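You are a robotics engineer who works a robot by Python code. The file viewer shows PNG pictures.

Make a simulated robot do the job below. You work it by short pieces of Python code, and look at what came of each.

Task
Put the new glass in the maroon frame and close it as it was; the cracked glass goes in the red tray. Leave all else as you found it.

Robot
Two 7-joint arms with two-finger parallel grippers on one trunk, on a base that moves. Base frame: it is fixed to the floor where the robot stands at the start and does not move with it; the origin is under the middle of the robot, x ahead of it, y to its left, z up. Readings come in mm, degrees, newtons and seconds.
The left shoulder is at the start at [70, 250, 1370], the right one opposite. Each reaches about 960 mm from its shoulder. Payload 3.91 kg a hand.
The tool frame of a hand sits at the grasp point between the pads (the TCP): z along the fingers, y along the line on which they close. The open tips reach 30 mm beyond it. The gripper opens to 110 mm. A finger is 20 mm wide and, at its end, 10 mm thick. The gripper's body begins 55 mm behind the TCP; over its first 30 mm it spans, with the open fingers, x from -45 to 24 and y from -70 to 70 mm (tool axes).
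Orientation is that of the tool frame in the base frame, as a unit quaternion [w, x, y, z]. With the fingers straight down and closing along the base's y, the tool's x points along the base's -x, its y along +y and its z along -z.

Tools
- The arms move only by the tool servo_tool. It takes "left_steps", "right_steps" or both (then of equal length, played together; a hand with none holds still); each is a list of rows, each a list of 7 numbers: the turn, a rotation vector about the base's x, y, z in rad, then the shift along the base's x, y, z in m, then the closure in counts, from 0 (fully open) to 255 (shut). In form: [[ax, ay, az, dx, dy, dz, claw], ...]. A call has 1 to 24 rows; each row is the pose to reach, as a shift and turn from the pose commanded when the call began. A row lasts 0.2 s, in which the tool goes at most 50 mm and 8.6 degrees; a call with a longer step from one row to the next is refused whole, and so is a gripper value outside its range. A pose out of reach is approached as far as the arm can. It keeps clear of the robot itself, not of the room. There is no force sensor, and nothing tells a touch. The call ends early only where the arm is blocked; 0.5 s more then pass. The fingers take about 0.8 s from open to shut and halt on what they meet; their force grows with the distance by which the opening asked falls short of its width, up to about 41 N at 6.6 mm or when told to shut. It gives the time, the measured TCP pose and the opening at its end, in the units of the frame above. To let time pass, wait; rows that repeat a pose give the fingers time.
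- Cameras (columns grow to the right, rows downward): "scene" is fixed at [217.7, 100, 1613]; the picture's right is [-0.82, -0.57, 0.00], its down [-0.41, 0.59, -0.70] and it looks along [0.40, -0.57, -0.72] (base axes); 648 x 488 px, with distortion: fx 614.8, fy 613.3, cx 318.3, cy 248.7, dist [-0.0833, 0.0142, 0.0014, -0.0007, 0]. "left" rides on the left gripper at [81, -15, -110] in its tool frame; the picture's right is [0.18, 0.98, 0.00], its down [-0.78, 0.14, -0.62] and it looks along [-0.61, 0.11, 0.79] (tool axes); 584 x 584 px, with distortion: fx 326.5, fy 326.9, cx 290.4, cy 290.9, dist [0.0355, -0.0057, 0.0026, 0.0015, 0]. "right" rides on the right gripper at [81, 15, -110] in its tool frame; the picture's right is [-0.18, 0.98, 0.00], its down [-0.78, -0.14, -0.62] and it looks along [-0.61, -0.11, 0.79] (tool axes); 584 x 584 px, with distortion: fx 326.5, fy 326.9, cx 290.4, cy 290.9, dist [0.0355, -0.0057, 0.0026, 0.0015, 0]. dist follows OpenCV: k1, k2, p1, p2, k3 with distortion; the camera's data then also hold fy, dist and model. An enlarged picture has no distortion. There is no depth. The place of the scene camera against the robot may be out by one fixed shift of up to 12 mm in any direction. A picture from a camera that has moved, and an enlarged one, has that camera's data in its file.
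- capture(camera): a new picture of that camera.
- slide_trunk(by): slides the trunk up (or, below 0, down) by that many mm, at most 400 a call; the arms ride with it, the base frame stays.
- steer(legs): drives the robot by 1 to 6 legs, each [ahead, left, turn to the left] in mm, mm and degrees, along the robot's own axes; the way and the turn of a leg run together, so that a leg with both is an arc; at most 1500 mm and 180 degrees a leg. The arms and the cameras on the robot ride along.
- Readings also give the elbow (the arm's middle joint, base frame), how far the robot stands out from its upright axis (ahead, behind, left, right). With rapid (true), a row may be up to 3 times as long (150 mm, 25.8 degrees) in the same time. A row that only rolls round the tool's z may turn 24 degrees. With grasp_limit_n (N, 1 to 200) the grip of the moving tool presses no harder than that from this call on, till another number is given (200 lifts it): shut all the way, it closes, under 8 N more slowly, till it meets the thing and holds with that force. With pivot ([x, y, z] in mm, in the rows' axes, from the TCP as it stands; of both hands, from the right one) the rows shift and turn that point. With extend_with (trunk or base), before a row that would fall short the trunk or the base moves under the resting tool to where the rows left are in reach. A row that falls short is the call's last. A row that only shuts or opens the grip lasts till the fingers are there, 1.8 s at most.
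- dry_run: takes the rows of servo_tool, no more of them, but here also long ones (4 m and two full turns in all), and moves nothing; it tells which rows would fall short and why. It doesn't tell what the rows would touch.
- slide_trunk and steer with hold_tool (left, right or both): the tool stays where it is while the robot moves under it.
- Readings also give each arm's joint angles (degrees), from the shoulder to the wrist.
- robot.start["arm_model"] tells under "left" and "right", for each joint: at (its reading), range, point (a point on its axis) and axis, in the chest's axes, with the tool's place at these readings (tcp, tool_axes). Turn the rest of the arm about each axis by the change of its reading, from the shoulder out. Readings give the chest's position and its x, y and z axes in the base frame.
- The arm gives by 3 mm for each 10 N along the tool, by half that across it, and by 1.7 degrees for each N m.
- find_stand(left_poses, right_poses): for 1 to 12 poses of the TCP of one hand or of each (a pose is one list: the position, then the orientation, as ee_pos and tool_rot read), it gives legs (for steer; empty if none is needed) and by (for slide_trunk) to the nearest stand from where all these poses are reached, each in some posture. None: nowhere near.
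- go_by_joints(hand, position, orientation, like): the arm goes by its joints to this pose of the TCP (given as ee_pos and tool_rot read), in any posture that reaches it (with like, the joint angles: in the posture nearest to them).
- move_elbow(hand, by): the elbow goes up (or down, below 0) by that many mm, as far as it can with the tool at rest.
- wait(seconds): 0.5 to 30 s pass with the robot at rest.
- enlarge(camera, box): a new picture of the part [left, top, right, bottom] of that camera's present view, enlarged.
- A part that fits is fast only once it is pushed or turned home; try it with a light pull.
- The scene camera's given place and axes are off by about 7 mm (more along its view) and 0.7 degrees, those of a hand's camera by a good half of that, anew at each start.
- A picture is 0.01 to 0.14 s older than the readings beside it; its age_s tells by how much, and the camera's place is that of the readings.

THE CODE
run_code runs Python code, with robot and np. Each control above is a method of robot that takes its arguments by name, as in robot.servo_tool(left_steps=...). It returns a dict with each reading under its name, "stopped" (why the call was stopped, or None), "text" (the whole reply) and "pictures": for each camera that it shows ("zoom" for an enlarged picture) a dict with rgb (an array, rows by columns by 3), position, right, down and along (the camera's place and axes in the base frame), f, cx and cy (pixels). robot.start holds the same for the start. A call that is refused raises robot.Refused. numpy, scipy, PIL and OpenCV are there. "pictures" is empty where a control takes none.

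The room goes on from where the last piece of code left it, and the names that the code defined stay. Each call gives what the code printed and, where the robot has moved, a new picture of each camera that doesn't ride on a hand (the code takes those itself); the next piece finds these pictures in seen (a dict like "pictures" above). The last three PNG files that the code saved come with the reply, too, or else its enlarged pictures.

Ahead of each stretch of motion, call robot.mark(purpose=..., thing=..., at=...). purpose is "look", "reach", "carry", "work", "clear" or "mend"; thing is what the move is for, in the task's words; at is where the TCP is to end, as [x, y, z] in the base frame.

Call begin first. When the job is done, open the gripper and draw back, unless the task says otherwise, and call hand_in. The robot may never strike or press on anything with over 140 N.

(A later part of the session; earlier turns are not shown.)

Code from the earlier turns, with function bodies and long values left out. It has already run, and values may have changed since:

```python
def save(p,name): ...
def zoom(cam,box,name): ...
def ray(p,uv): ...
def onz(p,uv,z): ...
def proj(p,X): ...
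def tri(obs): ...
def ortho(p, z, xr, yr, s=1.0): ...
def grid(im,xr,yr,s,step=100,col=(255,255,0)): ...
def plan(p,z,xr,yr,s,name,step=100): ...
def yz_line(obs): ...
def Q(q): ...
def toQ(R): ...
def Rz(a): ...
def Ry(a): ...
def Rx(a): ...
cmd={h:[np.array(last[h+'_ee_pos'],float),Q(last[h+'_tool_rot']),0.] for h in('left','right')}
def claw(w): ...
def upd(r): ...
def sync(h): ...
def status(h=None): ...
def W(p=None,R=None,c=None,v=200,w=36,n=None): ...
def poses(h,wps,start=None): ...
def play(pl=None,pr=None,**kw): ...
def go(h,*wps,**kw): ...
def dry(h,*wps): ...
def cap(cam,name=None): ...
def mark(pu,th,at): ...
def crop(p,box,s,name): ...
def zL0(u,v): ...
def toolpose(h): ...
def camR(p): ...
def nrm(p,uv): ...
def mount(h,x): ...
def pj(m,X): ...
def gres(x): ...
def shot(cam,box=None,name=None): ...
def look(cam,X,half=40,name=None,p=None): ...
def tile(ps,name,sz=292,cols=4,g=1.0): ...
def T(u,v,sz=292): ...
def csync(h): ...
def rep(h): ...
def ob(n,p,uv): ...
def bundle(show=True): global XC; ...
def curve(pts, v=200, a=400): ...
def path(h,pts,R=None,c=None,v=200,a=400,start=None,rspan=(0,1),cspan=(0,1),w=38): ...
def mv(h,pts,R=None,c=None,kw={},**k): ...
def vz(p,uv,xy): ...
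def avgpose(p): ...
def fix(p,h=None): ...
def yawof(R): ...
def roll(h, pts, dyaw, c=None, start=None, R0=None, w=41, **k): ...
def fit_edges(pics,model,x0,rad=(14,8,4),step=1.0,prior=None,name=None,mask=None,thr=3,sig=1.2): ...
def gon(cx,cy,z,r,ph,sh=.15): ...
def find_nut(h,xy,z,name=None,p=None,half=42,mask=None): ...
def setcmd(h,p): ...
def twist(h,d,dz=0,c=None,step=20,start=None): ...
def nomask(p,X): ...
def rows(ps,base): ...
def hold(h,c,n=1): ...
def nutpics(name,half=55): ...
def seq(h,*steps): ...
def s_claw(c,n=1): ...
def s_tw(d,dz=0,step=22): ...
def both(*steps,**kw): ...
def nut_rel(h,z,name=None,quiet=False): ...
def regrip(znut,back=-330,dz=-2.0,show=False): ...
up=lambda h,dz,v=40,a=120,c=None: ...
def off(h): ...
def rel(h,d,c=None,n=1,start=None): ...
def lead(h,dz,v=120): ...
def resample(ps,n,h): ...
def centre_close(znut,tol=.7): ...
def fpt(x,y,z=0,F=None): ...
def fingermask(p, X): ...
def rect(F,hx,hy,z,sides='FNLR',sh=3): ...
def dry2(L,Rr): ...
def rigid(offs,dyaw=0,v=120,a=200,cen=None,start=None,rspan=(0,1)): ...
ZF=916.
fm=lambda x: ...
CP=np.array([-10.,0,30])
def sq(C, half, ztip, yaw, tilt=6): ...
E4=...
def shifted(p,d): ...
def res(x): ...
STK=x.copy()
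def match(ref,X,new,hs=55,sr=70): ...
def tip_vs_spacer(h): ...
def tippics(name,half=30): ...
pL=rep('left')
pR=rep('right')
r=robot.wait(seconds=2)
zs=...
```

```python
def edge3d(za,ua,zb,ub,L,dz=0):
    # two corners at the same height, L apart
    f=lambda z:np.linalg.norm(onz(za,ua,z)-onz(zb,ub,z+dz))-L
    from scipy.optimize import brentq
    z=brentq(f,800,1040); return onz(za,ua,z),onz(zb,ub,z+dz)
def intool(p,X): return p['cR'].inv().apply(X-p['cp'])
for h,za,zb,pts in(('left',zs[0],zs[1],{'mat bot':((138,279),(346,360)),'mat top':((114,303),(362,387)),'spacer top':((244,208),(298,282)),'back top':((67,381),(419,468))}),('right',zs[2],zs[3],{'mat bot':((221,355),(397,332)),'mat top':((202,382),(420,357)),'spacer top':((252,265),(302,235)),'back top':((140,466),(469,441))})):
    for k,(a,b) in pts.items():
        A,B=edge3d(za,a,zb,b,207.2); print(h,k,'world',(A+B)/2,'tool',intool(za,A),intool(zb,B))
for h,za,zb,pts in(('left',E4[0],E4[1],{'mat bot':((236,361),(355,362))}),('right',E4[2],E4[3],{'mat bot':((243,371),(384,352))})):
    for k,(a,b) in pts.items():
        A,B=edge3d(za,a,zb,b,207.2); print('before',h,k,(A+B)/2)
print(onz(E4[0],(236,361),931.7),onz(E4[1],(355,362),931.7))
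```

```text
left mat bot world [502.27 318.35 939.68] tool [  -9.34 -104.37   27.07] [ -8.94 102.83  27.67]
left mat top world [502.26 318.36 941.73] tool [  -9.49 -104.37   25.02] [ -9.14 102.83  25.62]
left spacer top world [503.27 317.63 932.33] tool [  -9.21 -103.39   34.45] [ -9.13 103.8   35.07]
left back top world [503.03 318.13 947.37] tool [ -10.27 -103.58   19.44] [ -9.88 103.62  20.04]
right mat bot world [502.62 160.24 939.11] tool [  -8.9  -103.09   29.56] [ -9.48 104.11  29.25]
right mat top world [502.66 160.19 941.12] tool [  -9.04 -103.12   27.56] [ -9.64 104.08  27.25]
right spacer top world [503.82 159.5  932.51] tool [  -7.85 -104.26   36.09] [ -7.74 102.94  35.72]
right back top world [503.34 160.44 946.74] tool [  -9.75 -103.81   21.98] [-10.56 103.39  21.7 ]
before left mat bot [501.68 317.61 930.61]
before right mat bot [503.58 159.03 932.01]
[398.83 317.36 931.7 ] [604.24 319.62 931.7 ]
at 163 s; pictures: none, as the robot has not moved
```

```python
mark('mend','spacer, mat, print and backing',cmd['right'][0]+[0,0,-9])
pl=rel('left',(.7,-.7,-7.6),n=4); pr=rel('right',(.7,-.7,-7.0),n=4)
pl+=rel('left',(0,4,0),n=2,start=pl[-1]); pr+=rel('right',(0,-4,0),n=2,start=pr[-1])
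pl+=rel('left',(0,0,-2.2),n=1,start=pl[-1]); pr+=rel('right',(0,0,-3.4),n=1,start=pr[-1])
play(pl,pr)
tL,pL=tip_vs_spacer('left');tR,pR=tip_vs_spacer('right')
_=tippics('a.png')
def corners(n1='b.png',n2='c.png',C=None,zc=None):
    zs=[]
    C=STK[10:13] if C is None else C; zc=ZF+STK[22] if zc is None else zc
    for h,cs in(('left',[(-1,1),(1,1)]),('right',[(1,-1),(-1,-1)])):
        p=shot(h)
        for sx,sy in cs: zs.append(look(h,fpt(sx*103.6,sy*78.6,zc,C),30,None,p))
    tile(zs[:2],n1,584,2,1.4);tile(zs[2:],n2,584,2,1.4); return zs
zs=corners()
```

```text
left x,gap,dz [[-21.27, 0.02, -1.46], [20.23, -0.02, -1.47]] match [0.65, 0.73] shift [-0.81 -0.39  0.26]
right x,gap,dz [[20.8, 0.26, -0.83], [-21.0, 0.19, -1.11]] match [0.94, 0.99] shift [-0.87  1.39 -0.12]
at 165 s; pictures: scene, a.png, b.png, c.png
```

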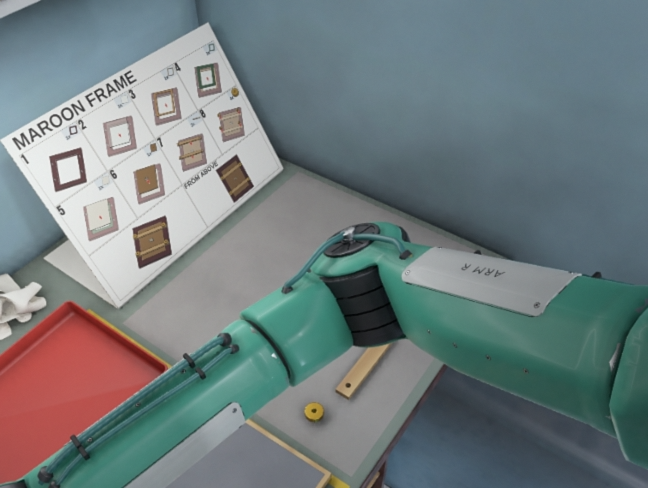

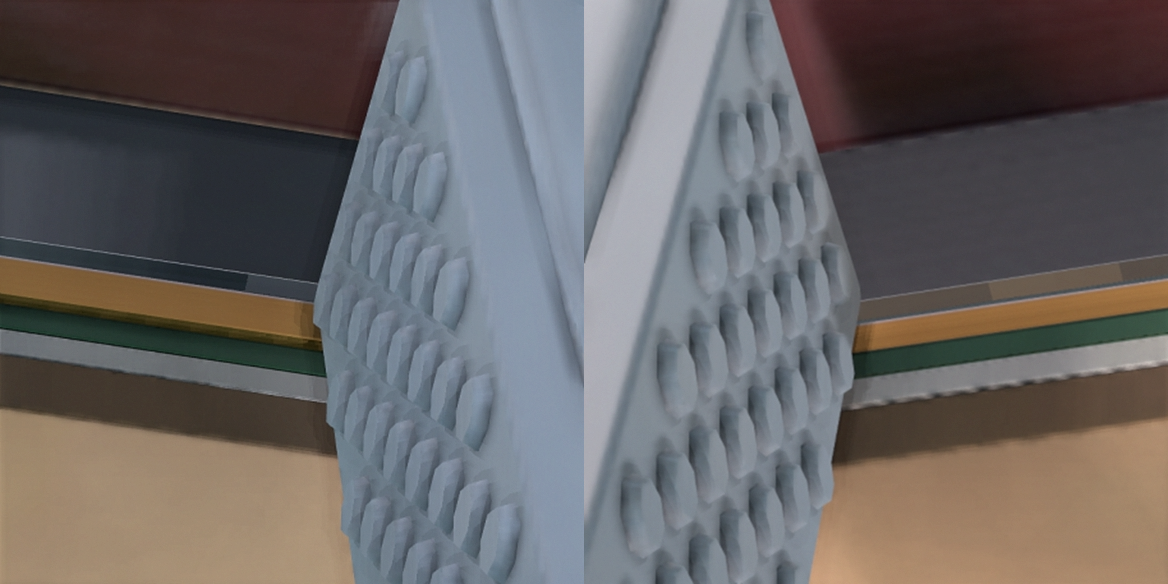

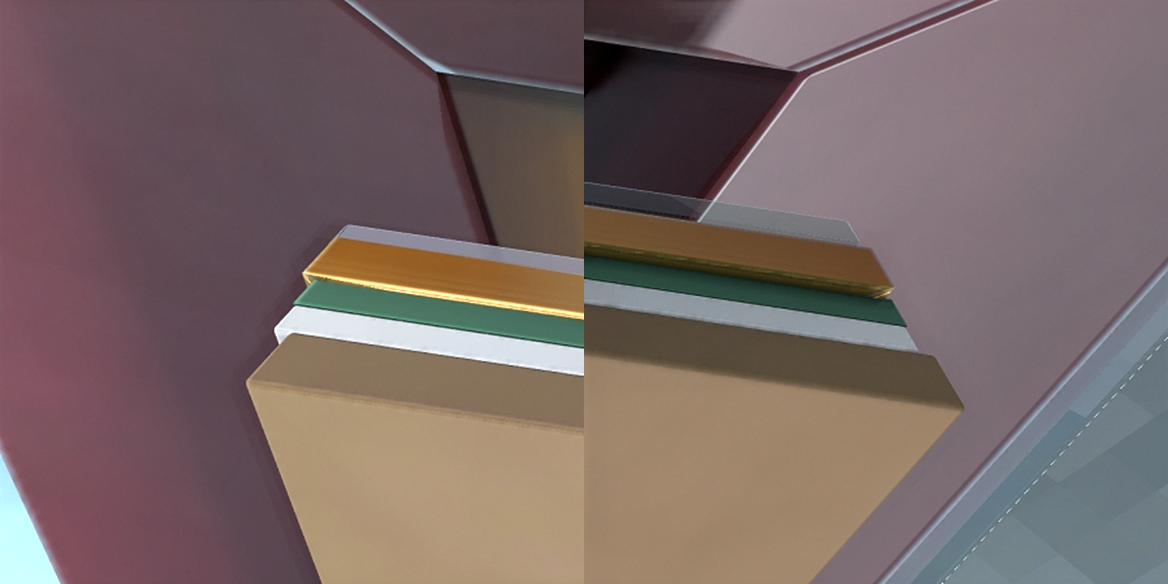

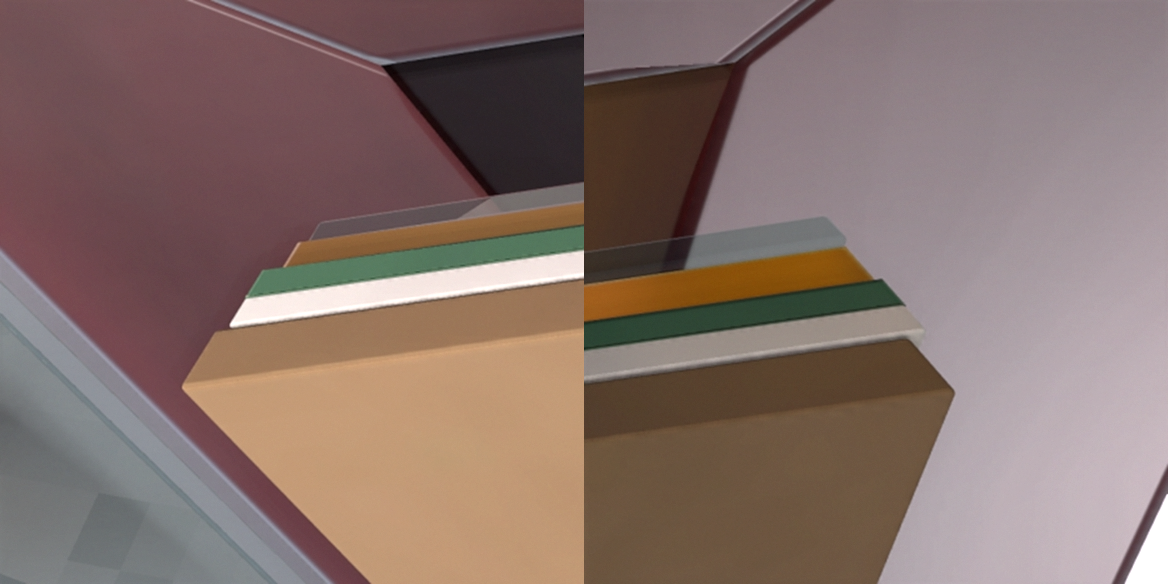

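```python
def tiprel(za,ua,zb,ub,L=207.2):
    A,B=edge3d(za,ua,zb,ub,L); M=(A+B)/2; c=za['cp']+za['cR'].apply(CP); e=(B-A)/L; n=np.cross(e,[0,0,1.]); n*=np.sign(n@za['cR'].apply([1,0,0]))
    return dict(along=round(float((c-M)@e),2),gap=round(float((c-M)@n),2),dz=round(float(c[2]-M[2]),2),M=M,yaw=round(float((np.degrees(np.arctan2(e[1],e[0]))+90)%180-90),2))
print('L spacer',tiprel(zs[0],(335,239),zs[1],(288,246)));print('L glass',tiprel(zs[0],(345,225),zs[1],(265,222)))
print('R spacer',tiprel(zs[2],(298,243),zs[3],(263,246)));print('R glass',tiprel(zs[2],(319,223),zs[3],(243,217)))
```

```text
L spacer {'along': 0.01, 'gap': -0.55, 'dz': -1.32, 'M': array([502.63, 318.11, 928.44]), 'yaw': 0.51}
L glass {'along': 0.56, 'gap': -0.3, 'dz': 0.45, 'M': array([502.08, 317.85, 926.67]), 'yaw': 0.64}
R spacer {'along': -0.39, 'gap': 0.76, 'dz': -1.03, 'M': array([504.44, 158.8 , 928.91]), 'yaw': 0.45}
R glass {'along': -0.38, 'gap': 0.85, 'dz': 0.86, 'M': array([504.45, 158.89, 927.03]), 'yaw': 0.64}
at 165 s; pictures: none, as the robot has not moved
```

```python
play(rel('left',(0,-3.0,.2),n=3),rel('right',(0,4.0,0),n=3))
_=tippics('a.png')
play(*rigid([(0,0,8)],v=15,a=60))
_=tippics('b.png'); pL=rep('left');pR=rep('right'); tile([pL,pR],'c.png',584,2)
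```

```text
left cam [502.93 330.04 965.11] cam-cmd [-1.39  1.26  0.92] read-cmd [-1.52  1.52  0.71] rot [ 0.61 -0.28 -0.02] w 31.5 j [61.6, 49.2, -87.9, 109.2, 68.0, -73.1, -28.0] t 167.3
right cam [504.33 147.82 964.32] cam-cmd [ 0.35 -1.2   0.23] read-cmd [-0.58 -1.02 -0.49] rot [-0.09 -0.16 -0.07] w 31.8 j [60.0, 17.1, -86.1, 95.9, 61.9, -81.9, -12.0] t 167.3
at 167 s; pictures: scene, a.png, b.png, c.png
```

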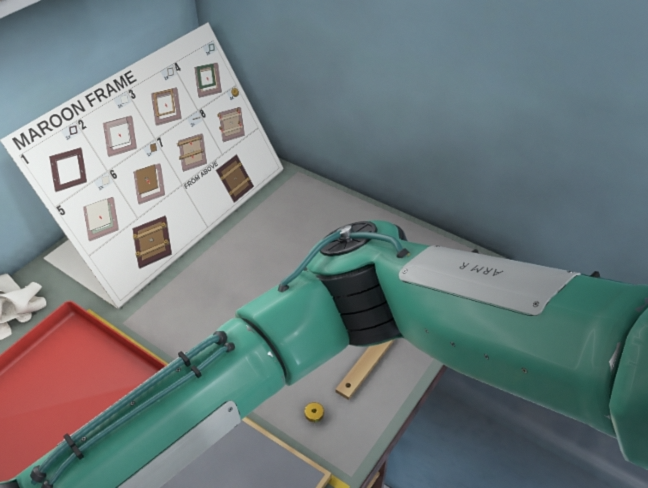

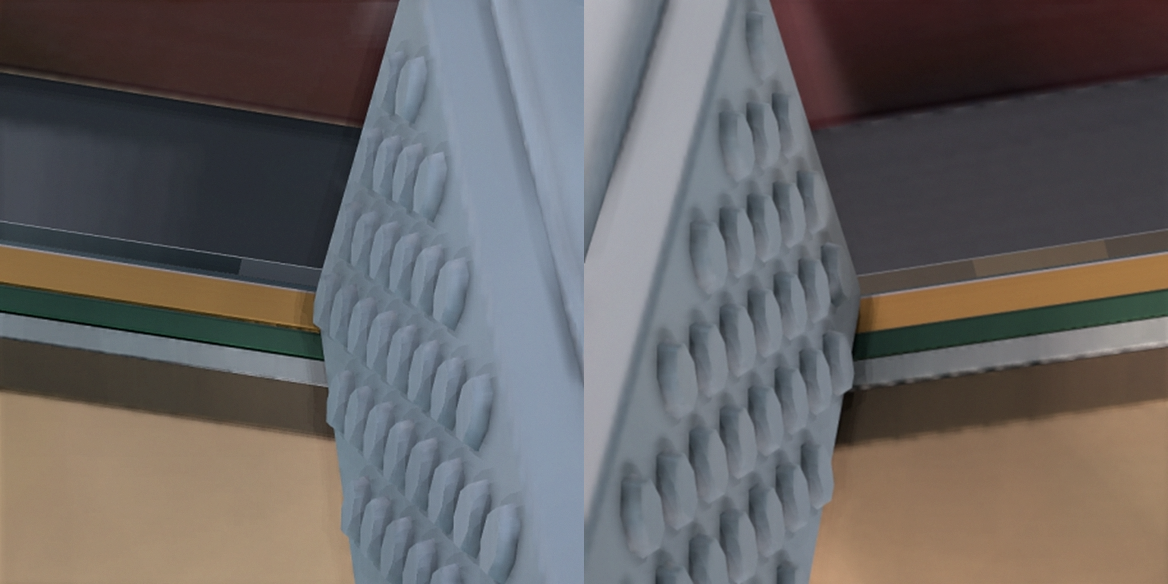

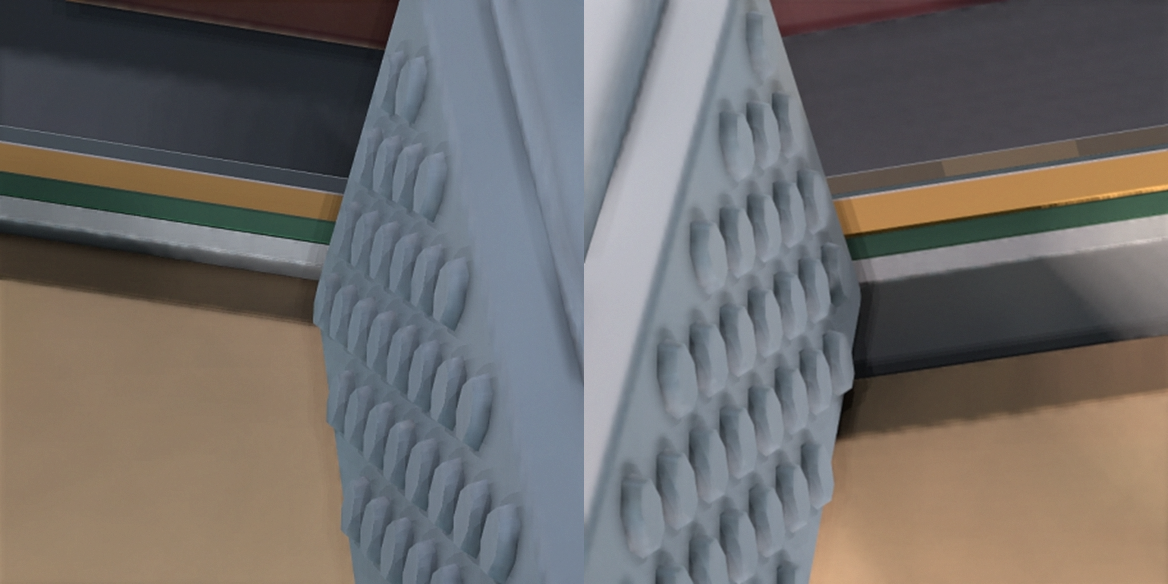

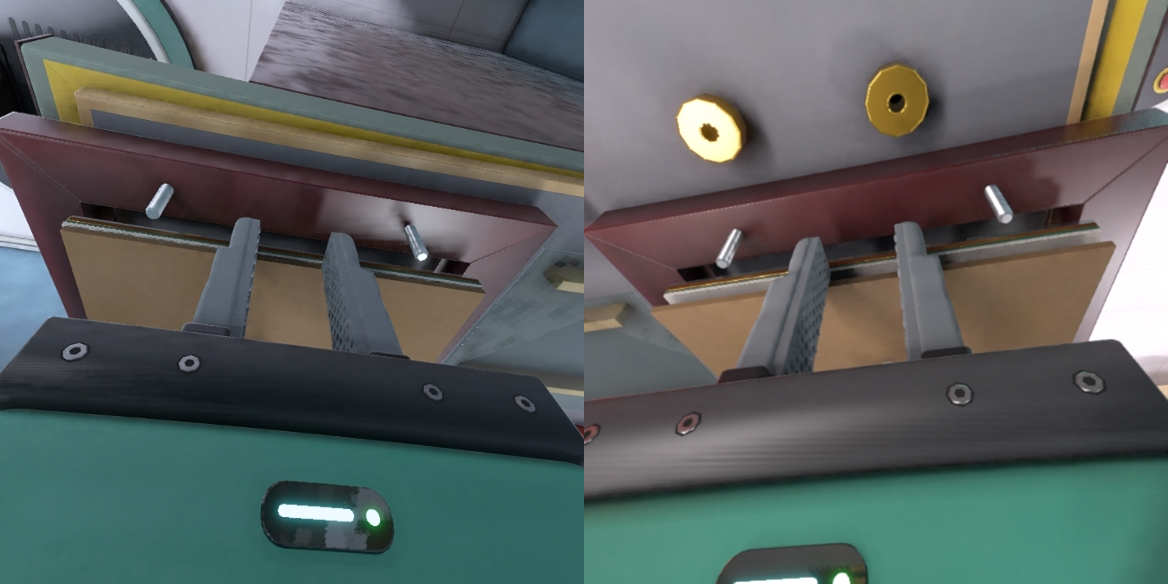

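```python
zs=corners('a.png','b.png',zc=ZF+20)
ps=[shot('left',[205,200,375,330]),shot('right',[195,205,365,335])]; tile(ps,'c.png',584,2,1.4)
```

```text
at 167 s; pictures: a.png, b.png, c.png
```

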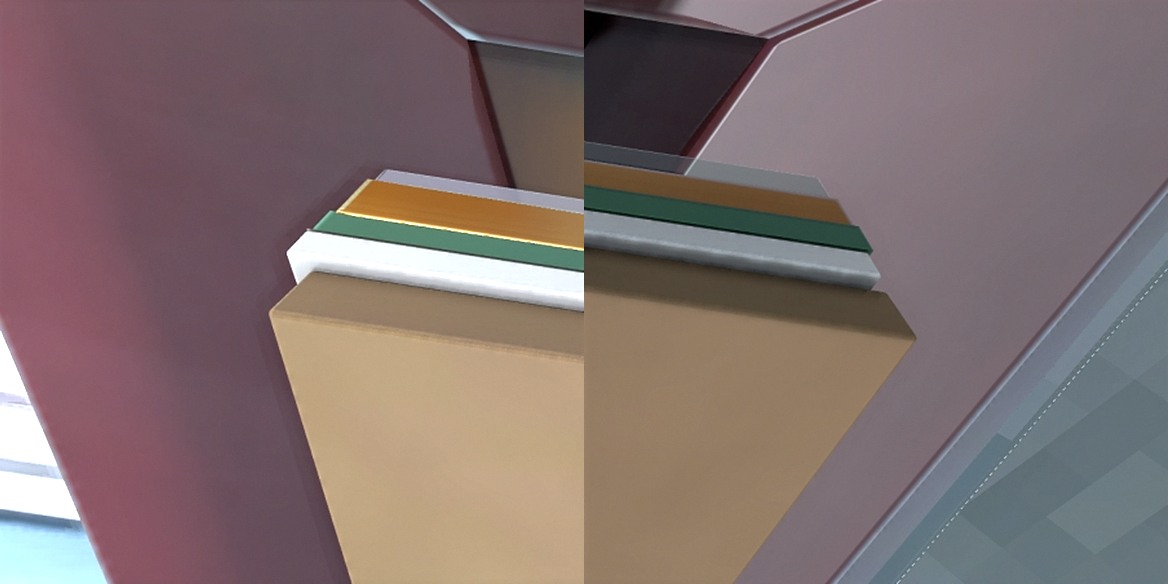

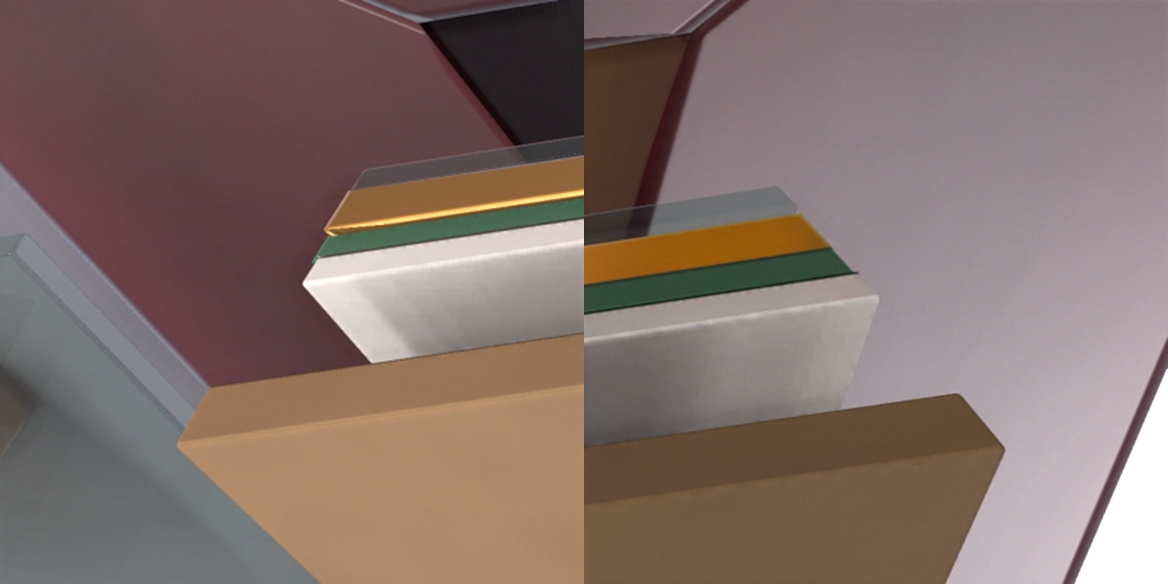

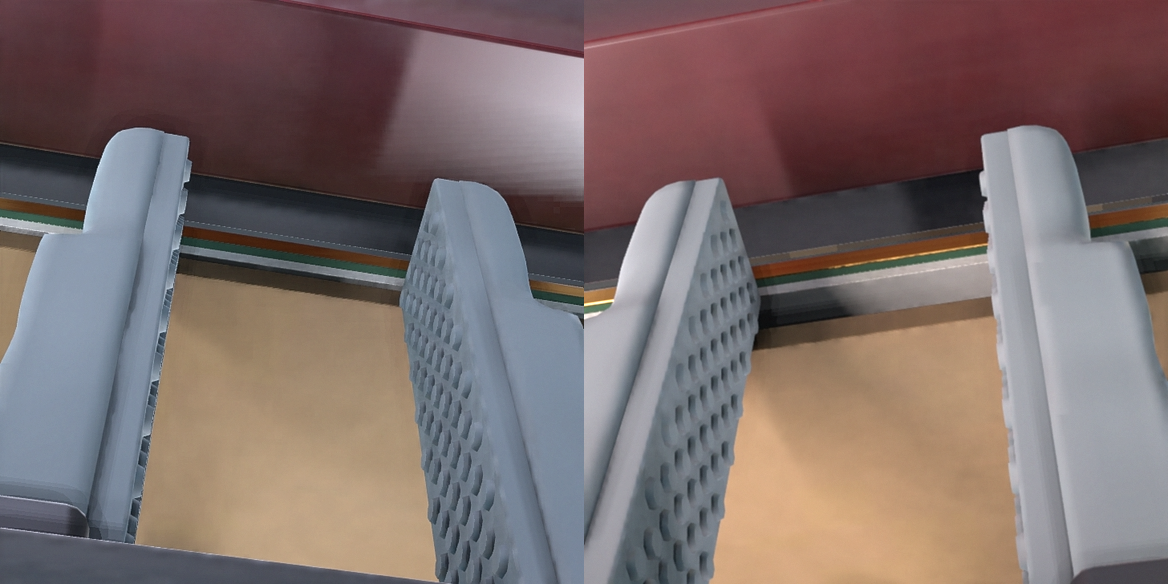

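```python
for h,za,zb,pts in(('left',zs[0],zs[1],{'glass bot':((384,170),(233,178)),'spacer bot':((369,180),(252,201)),'mat bot':((331,211),(274,226)),'print top':((286,252),(297,275)),'back bot':((313,272),(301,293)),'back top':((270,314),(333,338))}),
 ('right',zs[2],zs[3],{'glass bot':((364,169),(194,187)),'spacer bot':((350,192),(216,214)),'mat bot':((328,237),(249,248)),'print top':((303,284),(296,297)),'back bot':((211,388),(375,394)),'back top':((178,445),(421,450))})):
    for k,(a,b) in pts.items():
        A,B=edge3d(za,a,zb,b,207.2); print(h,k,'world',(A+B)/2,'tool',intool(za,A),intool(zb,B))
```

```text
left glass bot world [502.28 318.13 926.99] tool [  -8.39 -104.51   38.55] [ -8.15 102.69  39.57]
left spacer bot world [502.63 318.45 928.86] tool [  -7.94 -104.15   36.64] [ -8.33 103.05  37.72]
left mat bot world [502.27 318.77 931.74] tool [  -8.23 -104.49   33.76] [ -7.94 102.71  34.78]
left print top world [502.1  318.69 935.49] tool [  -8.53 -104.64   30.02] [ -8.5  102.56  31.06]
left back bot world [503.05 317.66 935.51] tool [  -9.43 -103.7    30.1 ] [ -9.65 103.5   31.16]
left back top world [503.05 317.87 939.29] tool [  -9.64 -103.68   26.32] [ -9.75 103.52  27.37]
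right glass bot world [504.04 159.68 926.88] tool [  -8.19 -103.26   38.78] [ -7.7  103.94  38.13]
right spacer bot world [503.9  159.77 928.79] tool [  -8.31 -103.13   36.87] [ -8.16 104.07  36.26]
right mat bot world [503.96 159.88 931.83] tool [  -8.99 -103.2    33.88] [ -8.33 104.    33.22]
right print top world [503.62 160.01 935.43] tool [  -9.33 -102.87   30.31] [ -8.99 104.33  29.67]
right back bot world [504.38 159.46 943.26] tool [  -9.5  -103.65   22.45] [ -9.32 103.55  21.84]
right back top world [504.36 159.64 946.96] tool [ -10.02 -103.64   18.79] [ -9.92 103.56  18.18]
at 167 s; pictures: none, as the robot has not moved
```

```python
pr=rel('right',(0,0,-7.2),n=3); pl=rel('left',(0,0,0),n=3)
pl+=rel('left',(0,5,0),n=2,start=pl[-1]); pr+=rel('right',(0,-4.5,0),n=2,start=pr[-1])
pl+=rel('left',(0.5,0,-6.4),n=2,start=pl[-1]); pr+=rel('right',(0,0,.8),n=2,start=pr[-1])
play(pl,pr)
_=tippics('a.png'); zs=corners(); pL=rep('left');pR=rep('right')
```

```text
left cam [503.62 332.83 958.97] cam-cmd [-1.2  -0.95  1.18] read-cmd [-1.72 -0.18  1.11] rot [ 0.14 -0.26 -0.01] w 31.5 j [60.9, 49.5, -87.9, 108.6, 67.8, -72.1, -28.8] t 169.1
right cam [504.07 144.13 958.05] cam-cmd [ 0.09 -0.39  0.36] read-cmd [-1.28 -0.62 -0.39] rot [ 0.3  -0.21 -0.02] w 31.8 j [59.4, 17.7, -86.2, 95.8, 61.5, -81.0, -12.6] t 169.1
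at 169 s; pictures: scene, a.png, b.png, c.png
```

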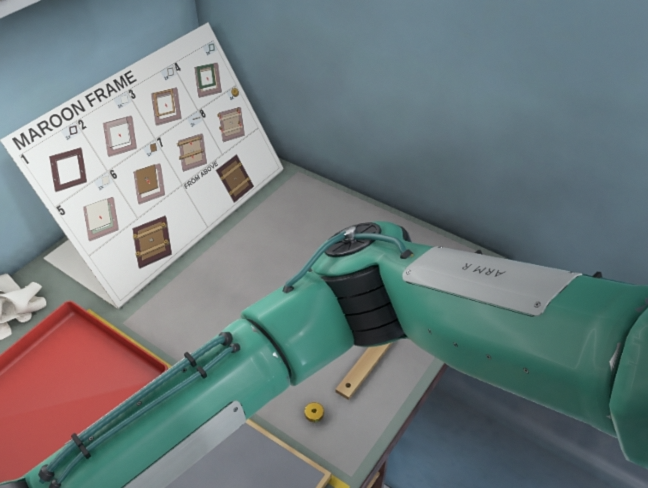

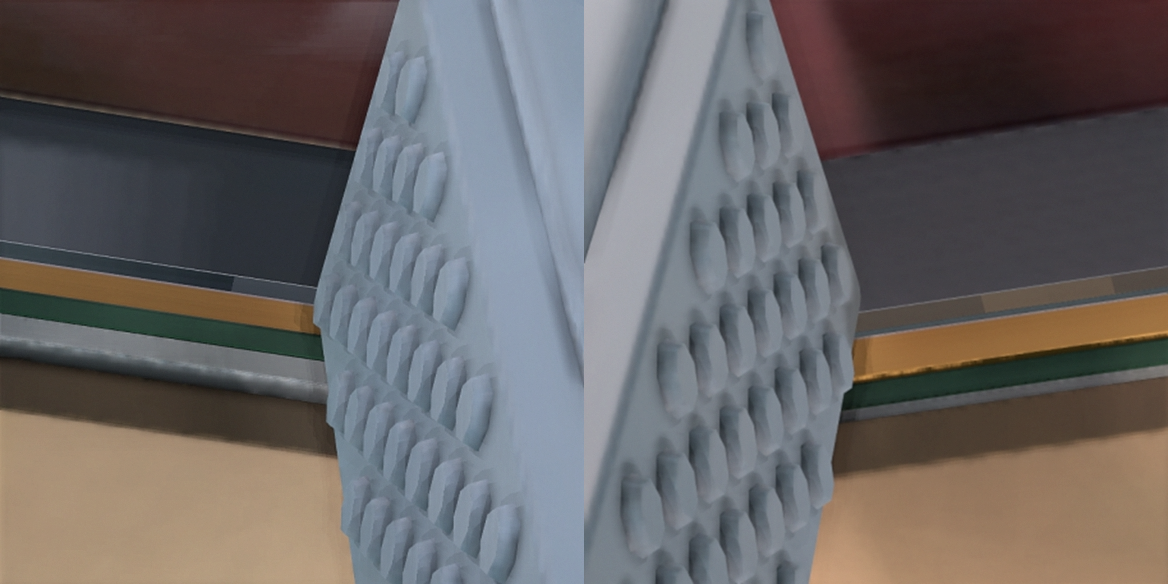

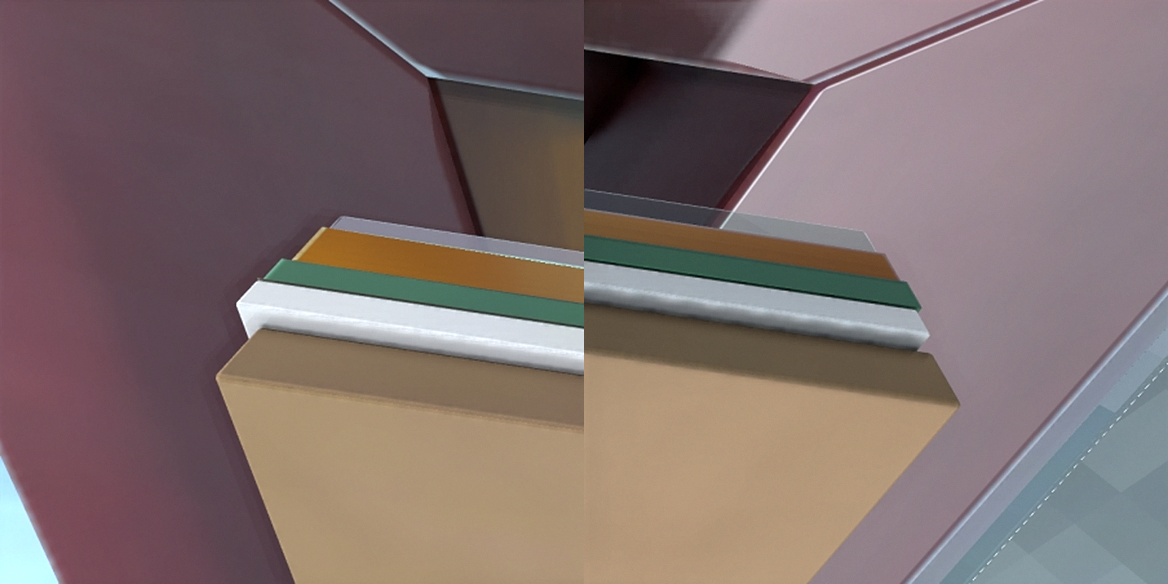

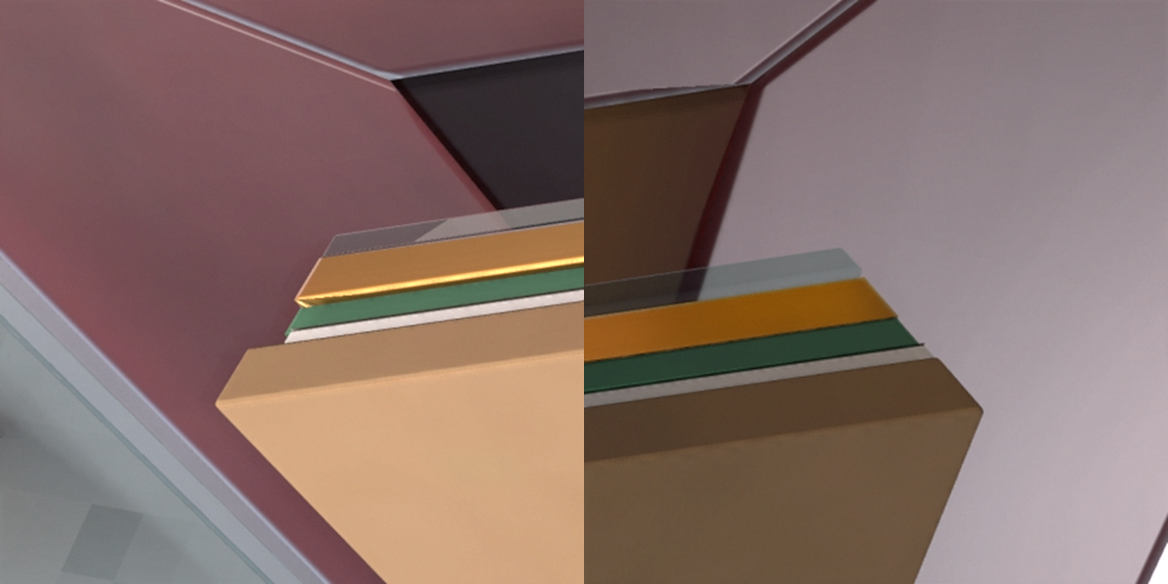

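```python
print('L spacer',tiprel(zs[0],(325,227),zs[1],(301,254)));print('L glass',tiprel(zs[0],(341,216),zs[1],(281,231)))
print('R spacer',tiprel(zs[2],(321,259),zs[3],(281,278)));print('R glass',tiprel(zs[2],(334,235),zs[3],(257,248)))
```

```text
L spacer {'along': 0.83, 'gap': 1.15, 'dz': 0.69, 'M': array([503.  , 318.67, 929.46]), 'yaw': 0.21}
L glass {'along': 1.18, 'gap': 1.51, 'dz': 2.53, 'M': array([502.65, 318.3 , 927.62]), 'yaw': 0.37}
R spacer {'along': -0.66, 'gap': 2.59, 'dz': 0.04, 'M': array([503.43, 159.95, 929.29]), 'yaw': 0.34}
R glass {'along': -0.44, 'gap': 2.47, 'dz': 1.94, 'M': array([503.65, 159.83, 927.39]), 'yaw': 0.47}
at 169 s; pictures: none, as the robot has not moved
```

```python
pl=rel('left',(0,-1.2,-.6),n=1); pr=rel('right',(0,2.5,0),n=1)
pl+=rel('left',(0,-6.5,0),n=4,start=pl[-1]); pr+=rel('right',(0,6.5,0),n=4,start=pr[-1])
play(pl,pr)
_=tippics('a.png'); zs=corners(); pL=rep('left');pR=rep('right')
```

```text
left cam [504.85 329.94 957.93] cam-cmd [0.03 3.86 0.74] read-cmd [-0.02  3.52  0.41] rot [ 1.2  -0.22  0.13] w 31.5 j [61.0, 48.7, -88.0, 108.3, 67.1, -73.1, -27.9] t 170.4
right cam [505.52 148.92 958.07] cam-cmd [ 1.54 -4.6   0.38] read-cmd [ 1.32 -4.92 -0.39] rot [-0.72 -0.08 -0.05] w 32.1 j [59.7, 16.6, -86.4, 94.9, 61.5, -82.0, -12.3] t 170.4
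at 170 s; pictures: scene, a.png, b.png, c.png
```

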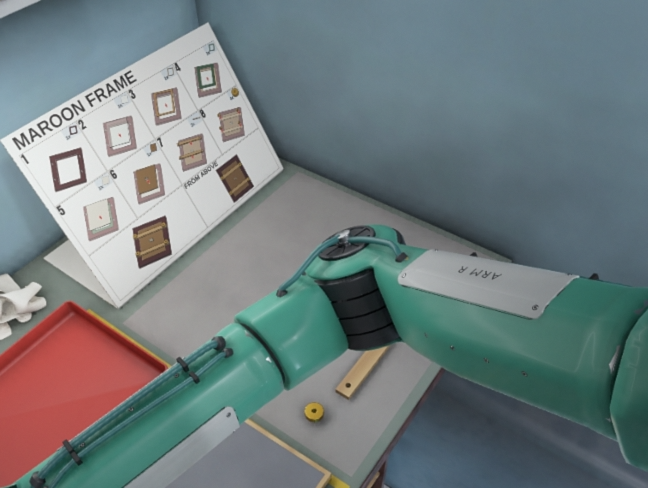

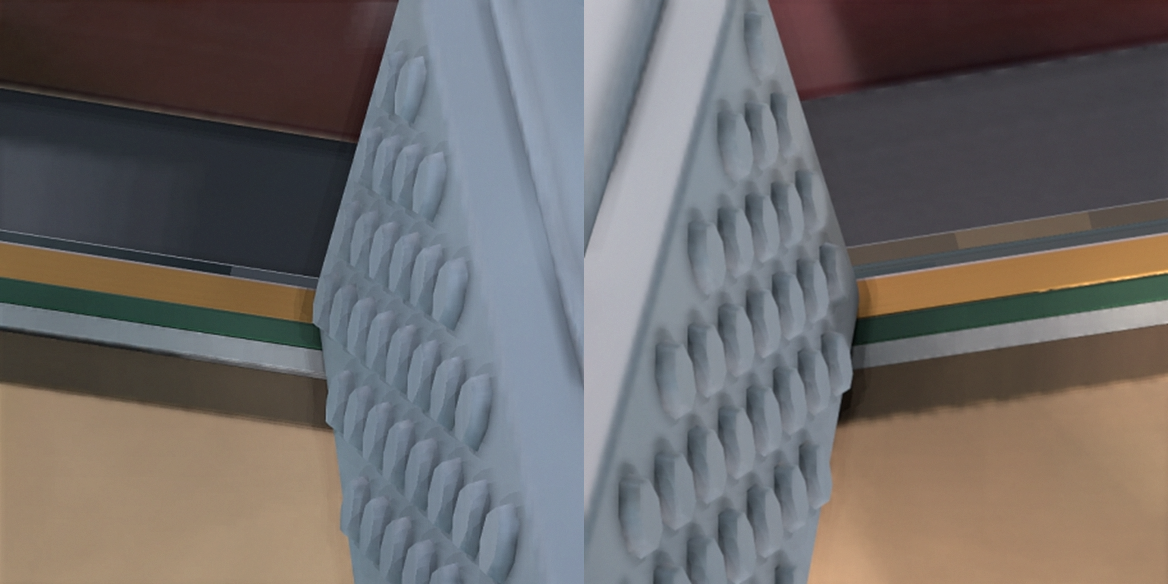

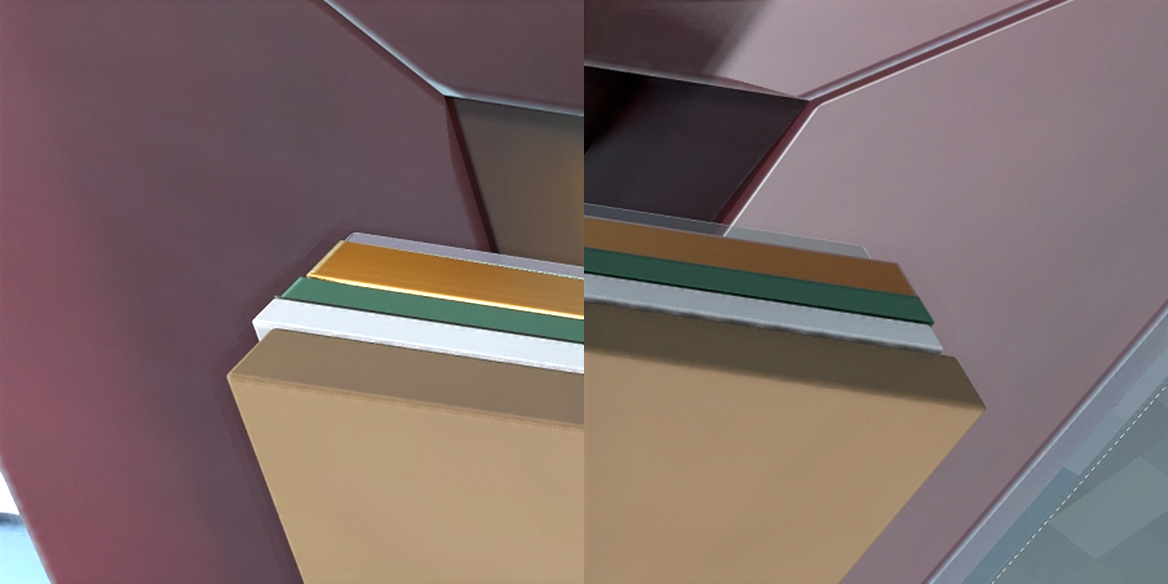

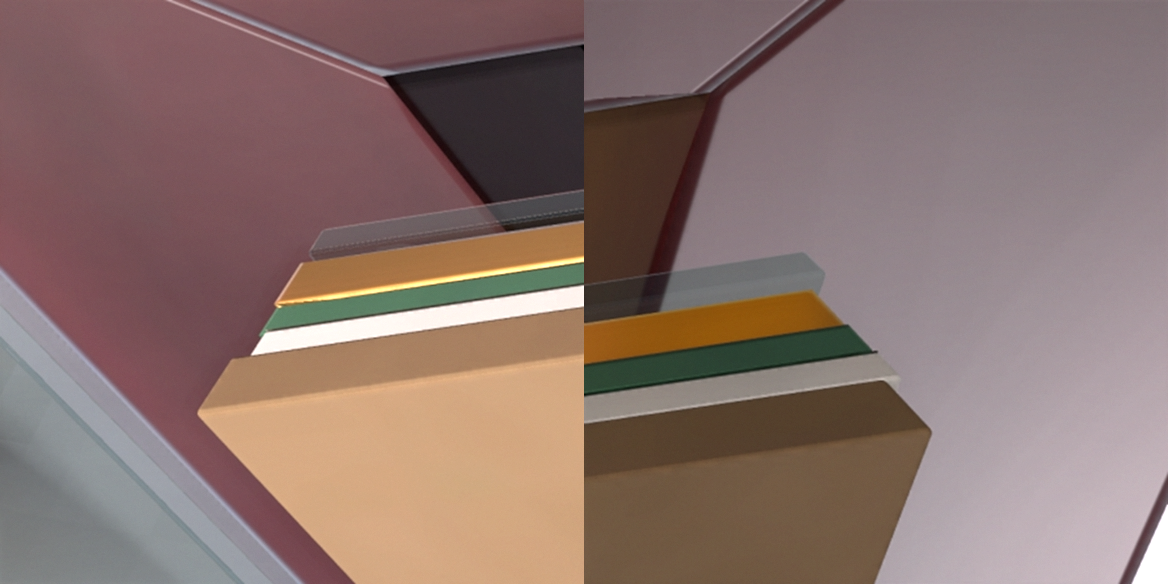

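```python
print('L spacer',tiprel(zs[0],(345,240),zs[1],(316,263)));print('R spacer',tiprel(zs[2],(304,264),zs[3],(228,292)))
mark('carry','spacer, mat, print and backing',cmd['right'][0]+[248,17,-16])
play(*rigid([(0,0,8)],v=15,a=60))
_=tippics('a.png'); pL=rep('left');pR=rep('right'); tile([pL,pR],'c.png',584,2)
```

```text
L spacer {'along': 1.26, 'gap': -0.94, 'dz': -0.62, 'M': array([503.8 , 318.4 , 929.49]), 'yaw': 0.33}
R spacer {'along': -0.37, 'gap': -0.97, 'dz': 0.21, 'M': array([505.13, 160.67, 928.9 ]), 'yaw': 0.41}
left cam [503.98 331.51 964.87] cam-cmd [-0.84  5.43 -0.32] read-cmd [-2.12  5.52 -0.09] rot [ 1.27 -0.26  0.13] w 31.5 j [61.6, 48.9, -87.7, 109.1, 67.6, -73.9, -27.7] t 171.5
right cam [504.5  148.23 964.38] cam-cmd [ 0.52 -5.3  -1.31] read-cmd [ 0.42 -5.82 -1.39] rot [-0.82 -0.13 -0.08] w 32.1 j [60.1, 16.7, -86.1, 95.5, 61.8, -82.7, -11.9] t 171.5
at 172 s; pictures: scene, a.png, c.png
```

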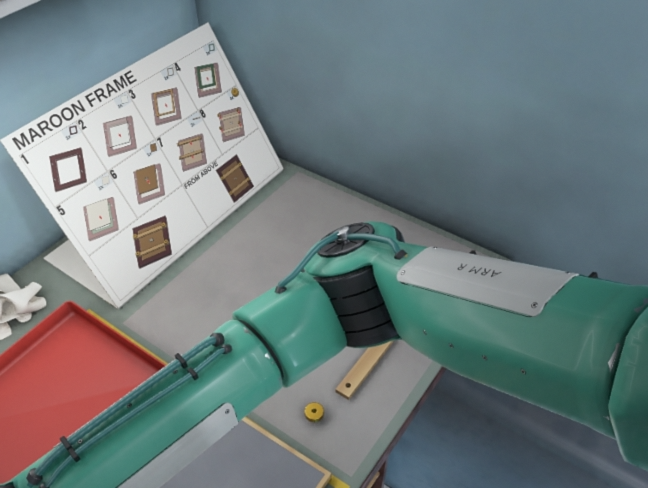

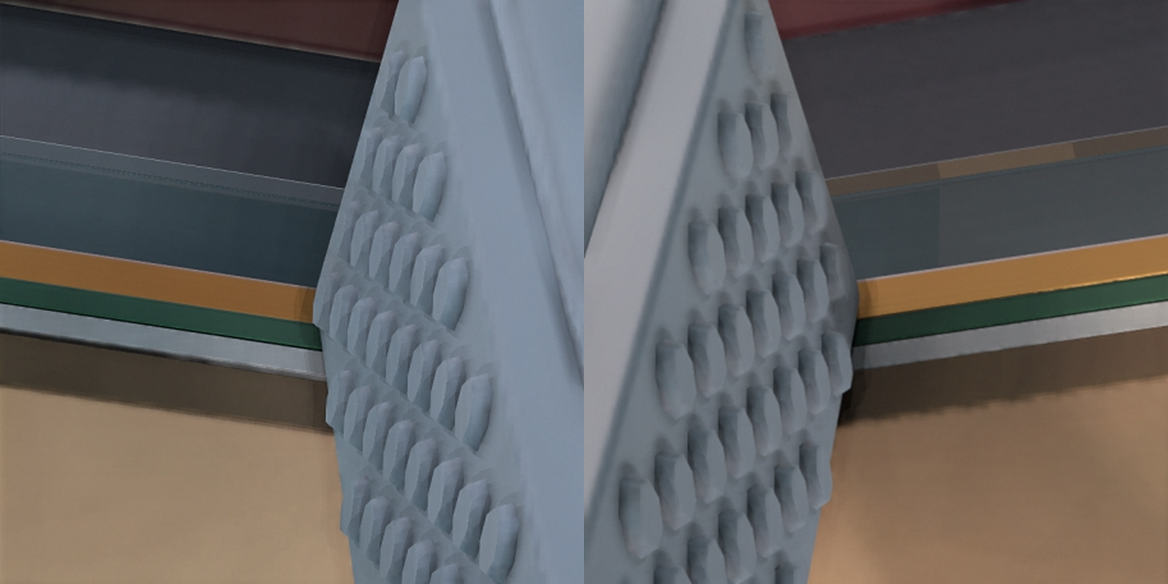

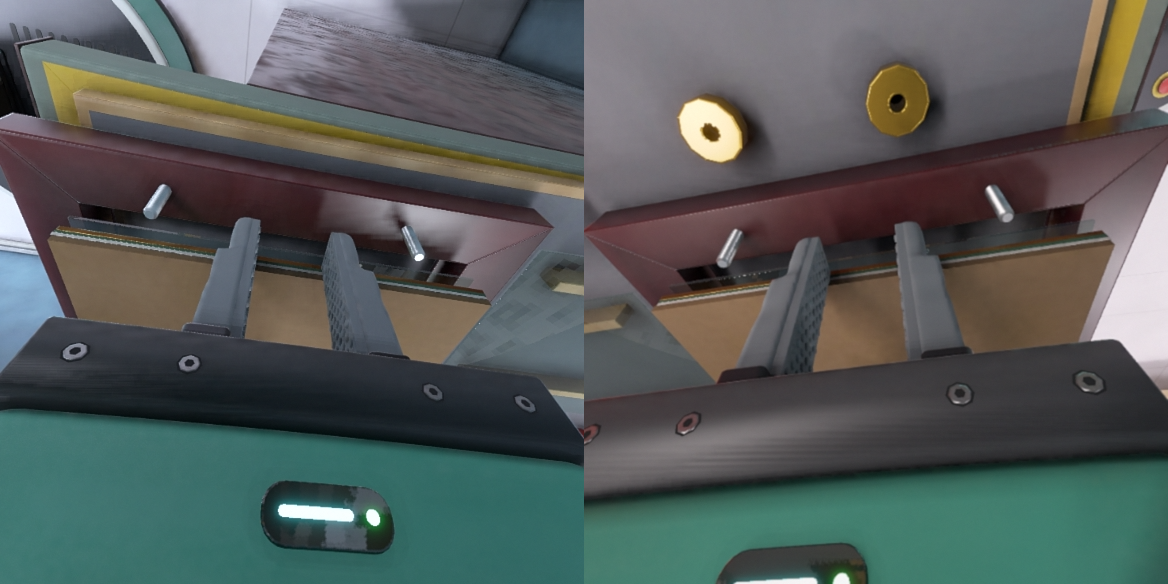

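```python
HOLD=corners('b.png','b.png',zc=ZF+23)
pl,pr=rigid([(0,0,22),(100,7,62),(246,16.3,62)],dyaw=.55,v=110,a=150)
t=robot.dry_run(left_steps=rows(pl,cmd['left'])[:24],right_steps=rows(pr,cmd['right'])[:24])['text']; print(t,len(pl))
assert t.startswith('every')
play(pl,pr)
_=tippics('a.png'); pL=rep('left');pR=rep('right'); tile([pL,pR],'c.png',584,2); status()
```

```text
every row is in reach 16
left cam [ 750.61  348.1  1026.1 ] cam-cmd [ 0.62  5.72 -1.1 ] read-cmd [ 1.01  6.42 -1.19] rot [ 0.81  0.01 -0.03] w 31.5 j [73.2, 27.7, -81.6, 59.1, 81.2, -79.9, -58.7] t 175.0
right cam [ 753.16  166.48 1025.09] cam-cmd [ 2.35 -3.34 -2.6 ] read-cmd [ 1.79 -3.22 -2.79] rot [-0.82 -0.15 -0.21] w 32.1 j [73.2, -5.8, -77.2, 34.7, 72.6, -80.7, -51.7] t 175.0
left pos [751.0, 348.8, 1026.0] err [ 1.01  6.42 -1.19] roterr [0.81 0.06 0.07] w 31.5 j [73.2, 27.7, -81.6, 59.1, 81.2, -79.9, -58.7] elb [416.4, 537.9, 1272.0]
right pos [752.6, 166.6, 1024.9] err [ 1.79 -3.22 -2.79] roterr [-0.89 -0.13 -0.18] w 32.1 j [73.2, -5.8, -77.2, 34.7, 72.6, -80.7, -51.7] elb [448.3, -72.0, 1262.8]
t 175.0 stopped None out [808.0, 290.0, 497.0, 314.0] chest [7.8, 118.2, 1372.4]
at 175 s; pictures: scene, b.png, a.png, c.png
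```

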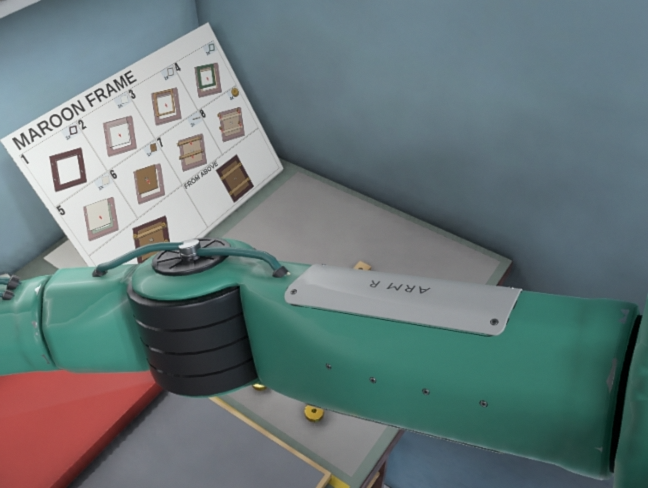

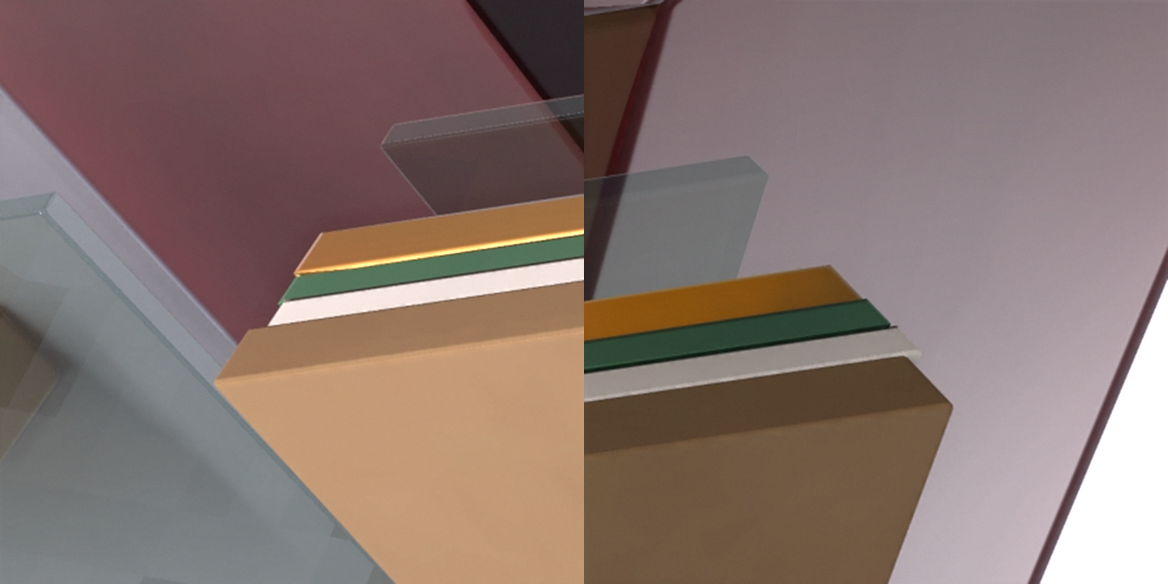

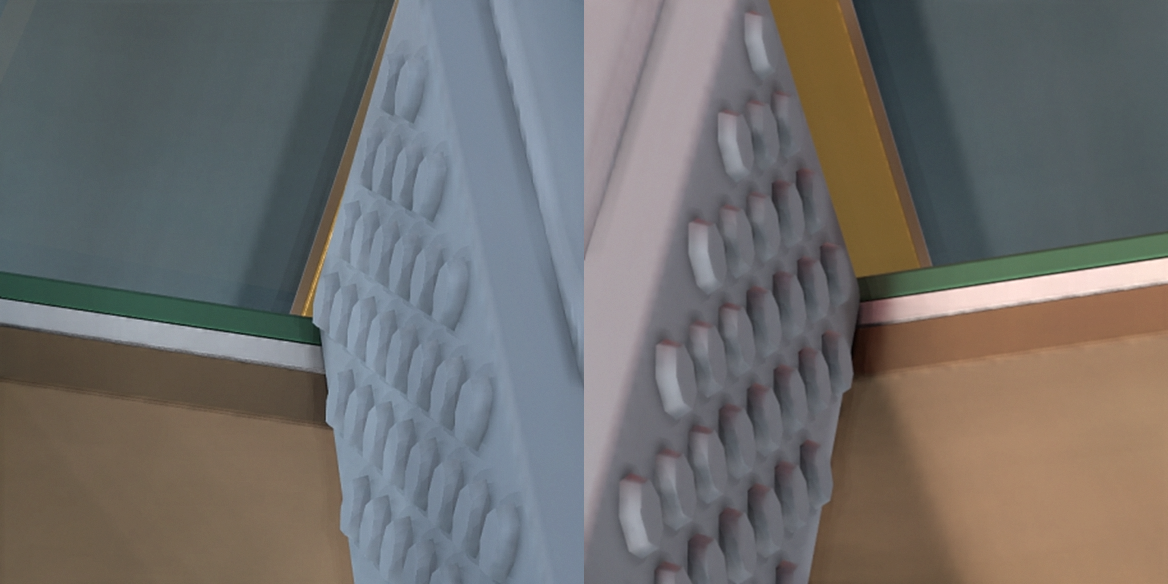

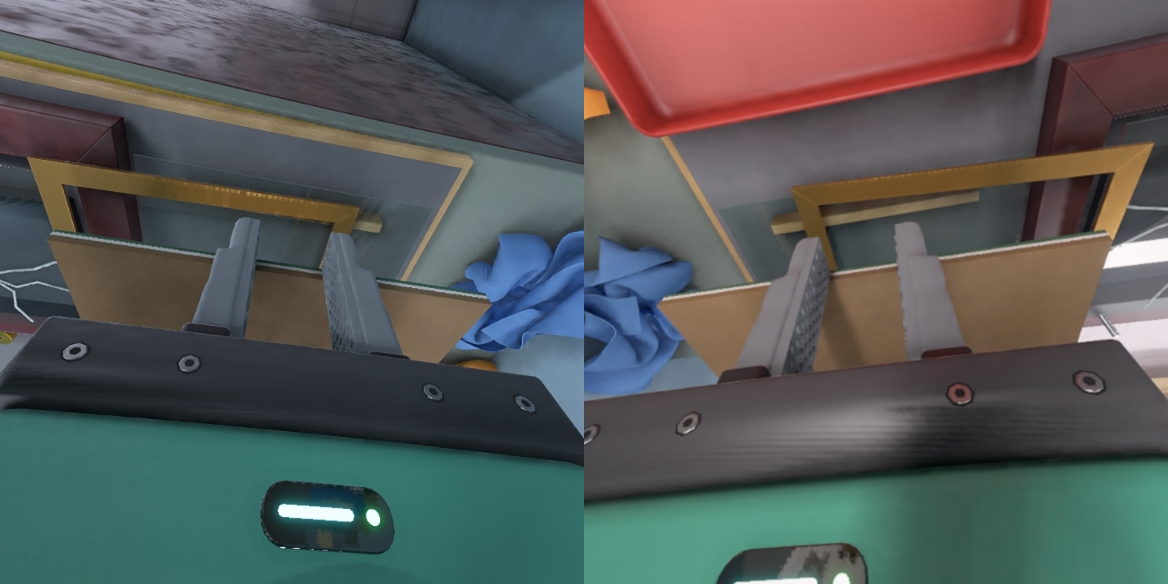

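```python
M1=[shot('left',[0,120,160,280]),shot('left',[280,150,440,310]),shot('right',[120,140,280,300]),shot('right',[424,100,584,260])]
tile(M1[:2],'a.png',584,2,1.5);tile(M1[2:],'b.png',584,2,1.5)
M1b=[shot('left',[100,110,480,300]),shot('right',[120,120,500,310])]; tile(M1b,'c.png',584,2,1.5)
```

```text
at 175 s; pictures: a.png, b.png, c.png
```

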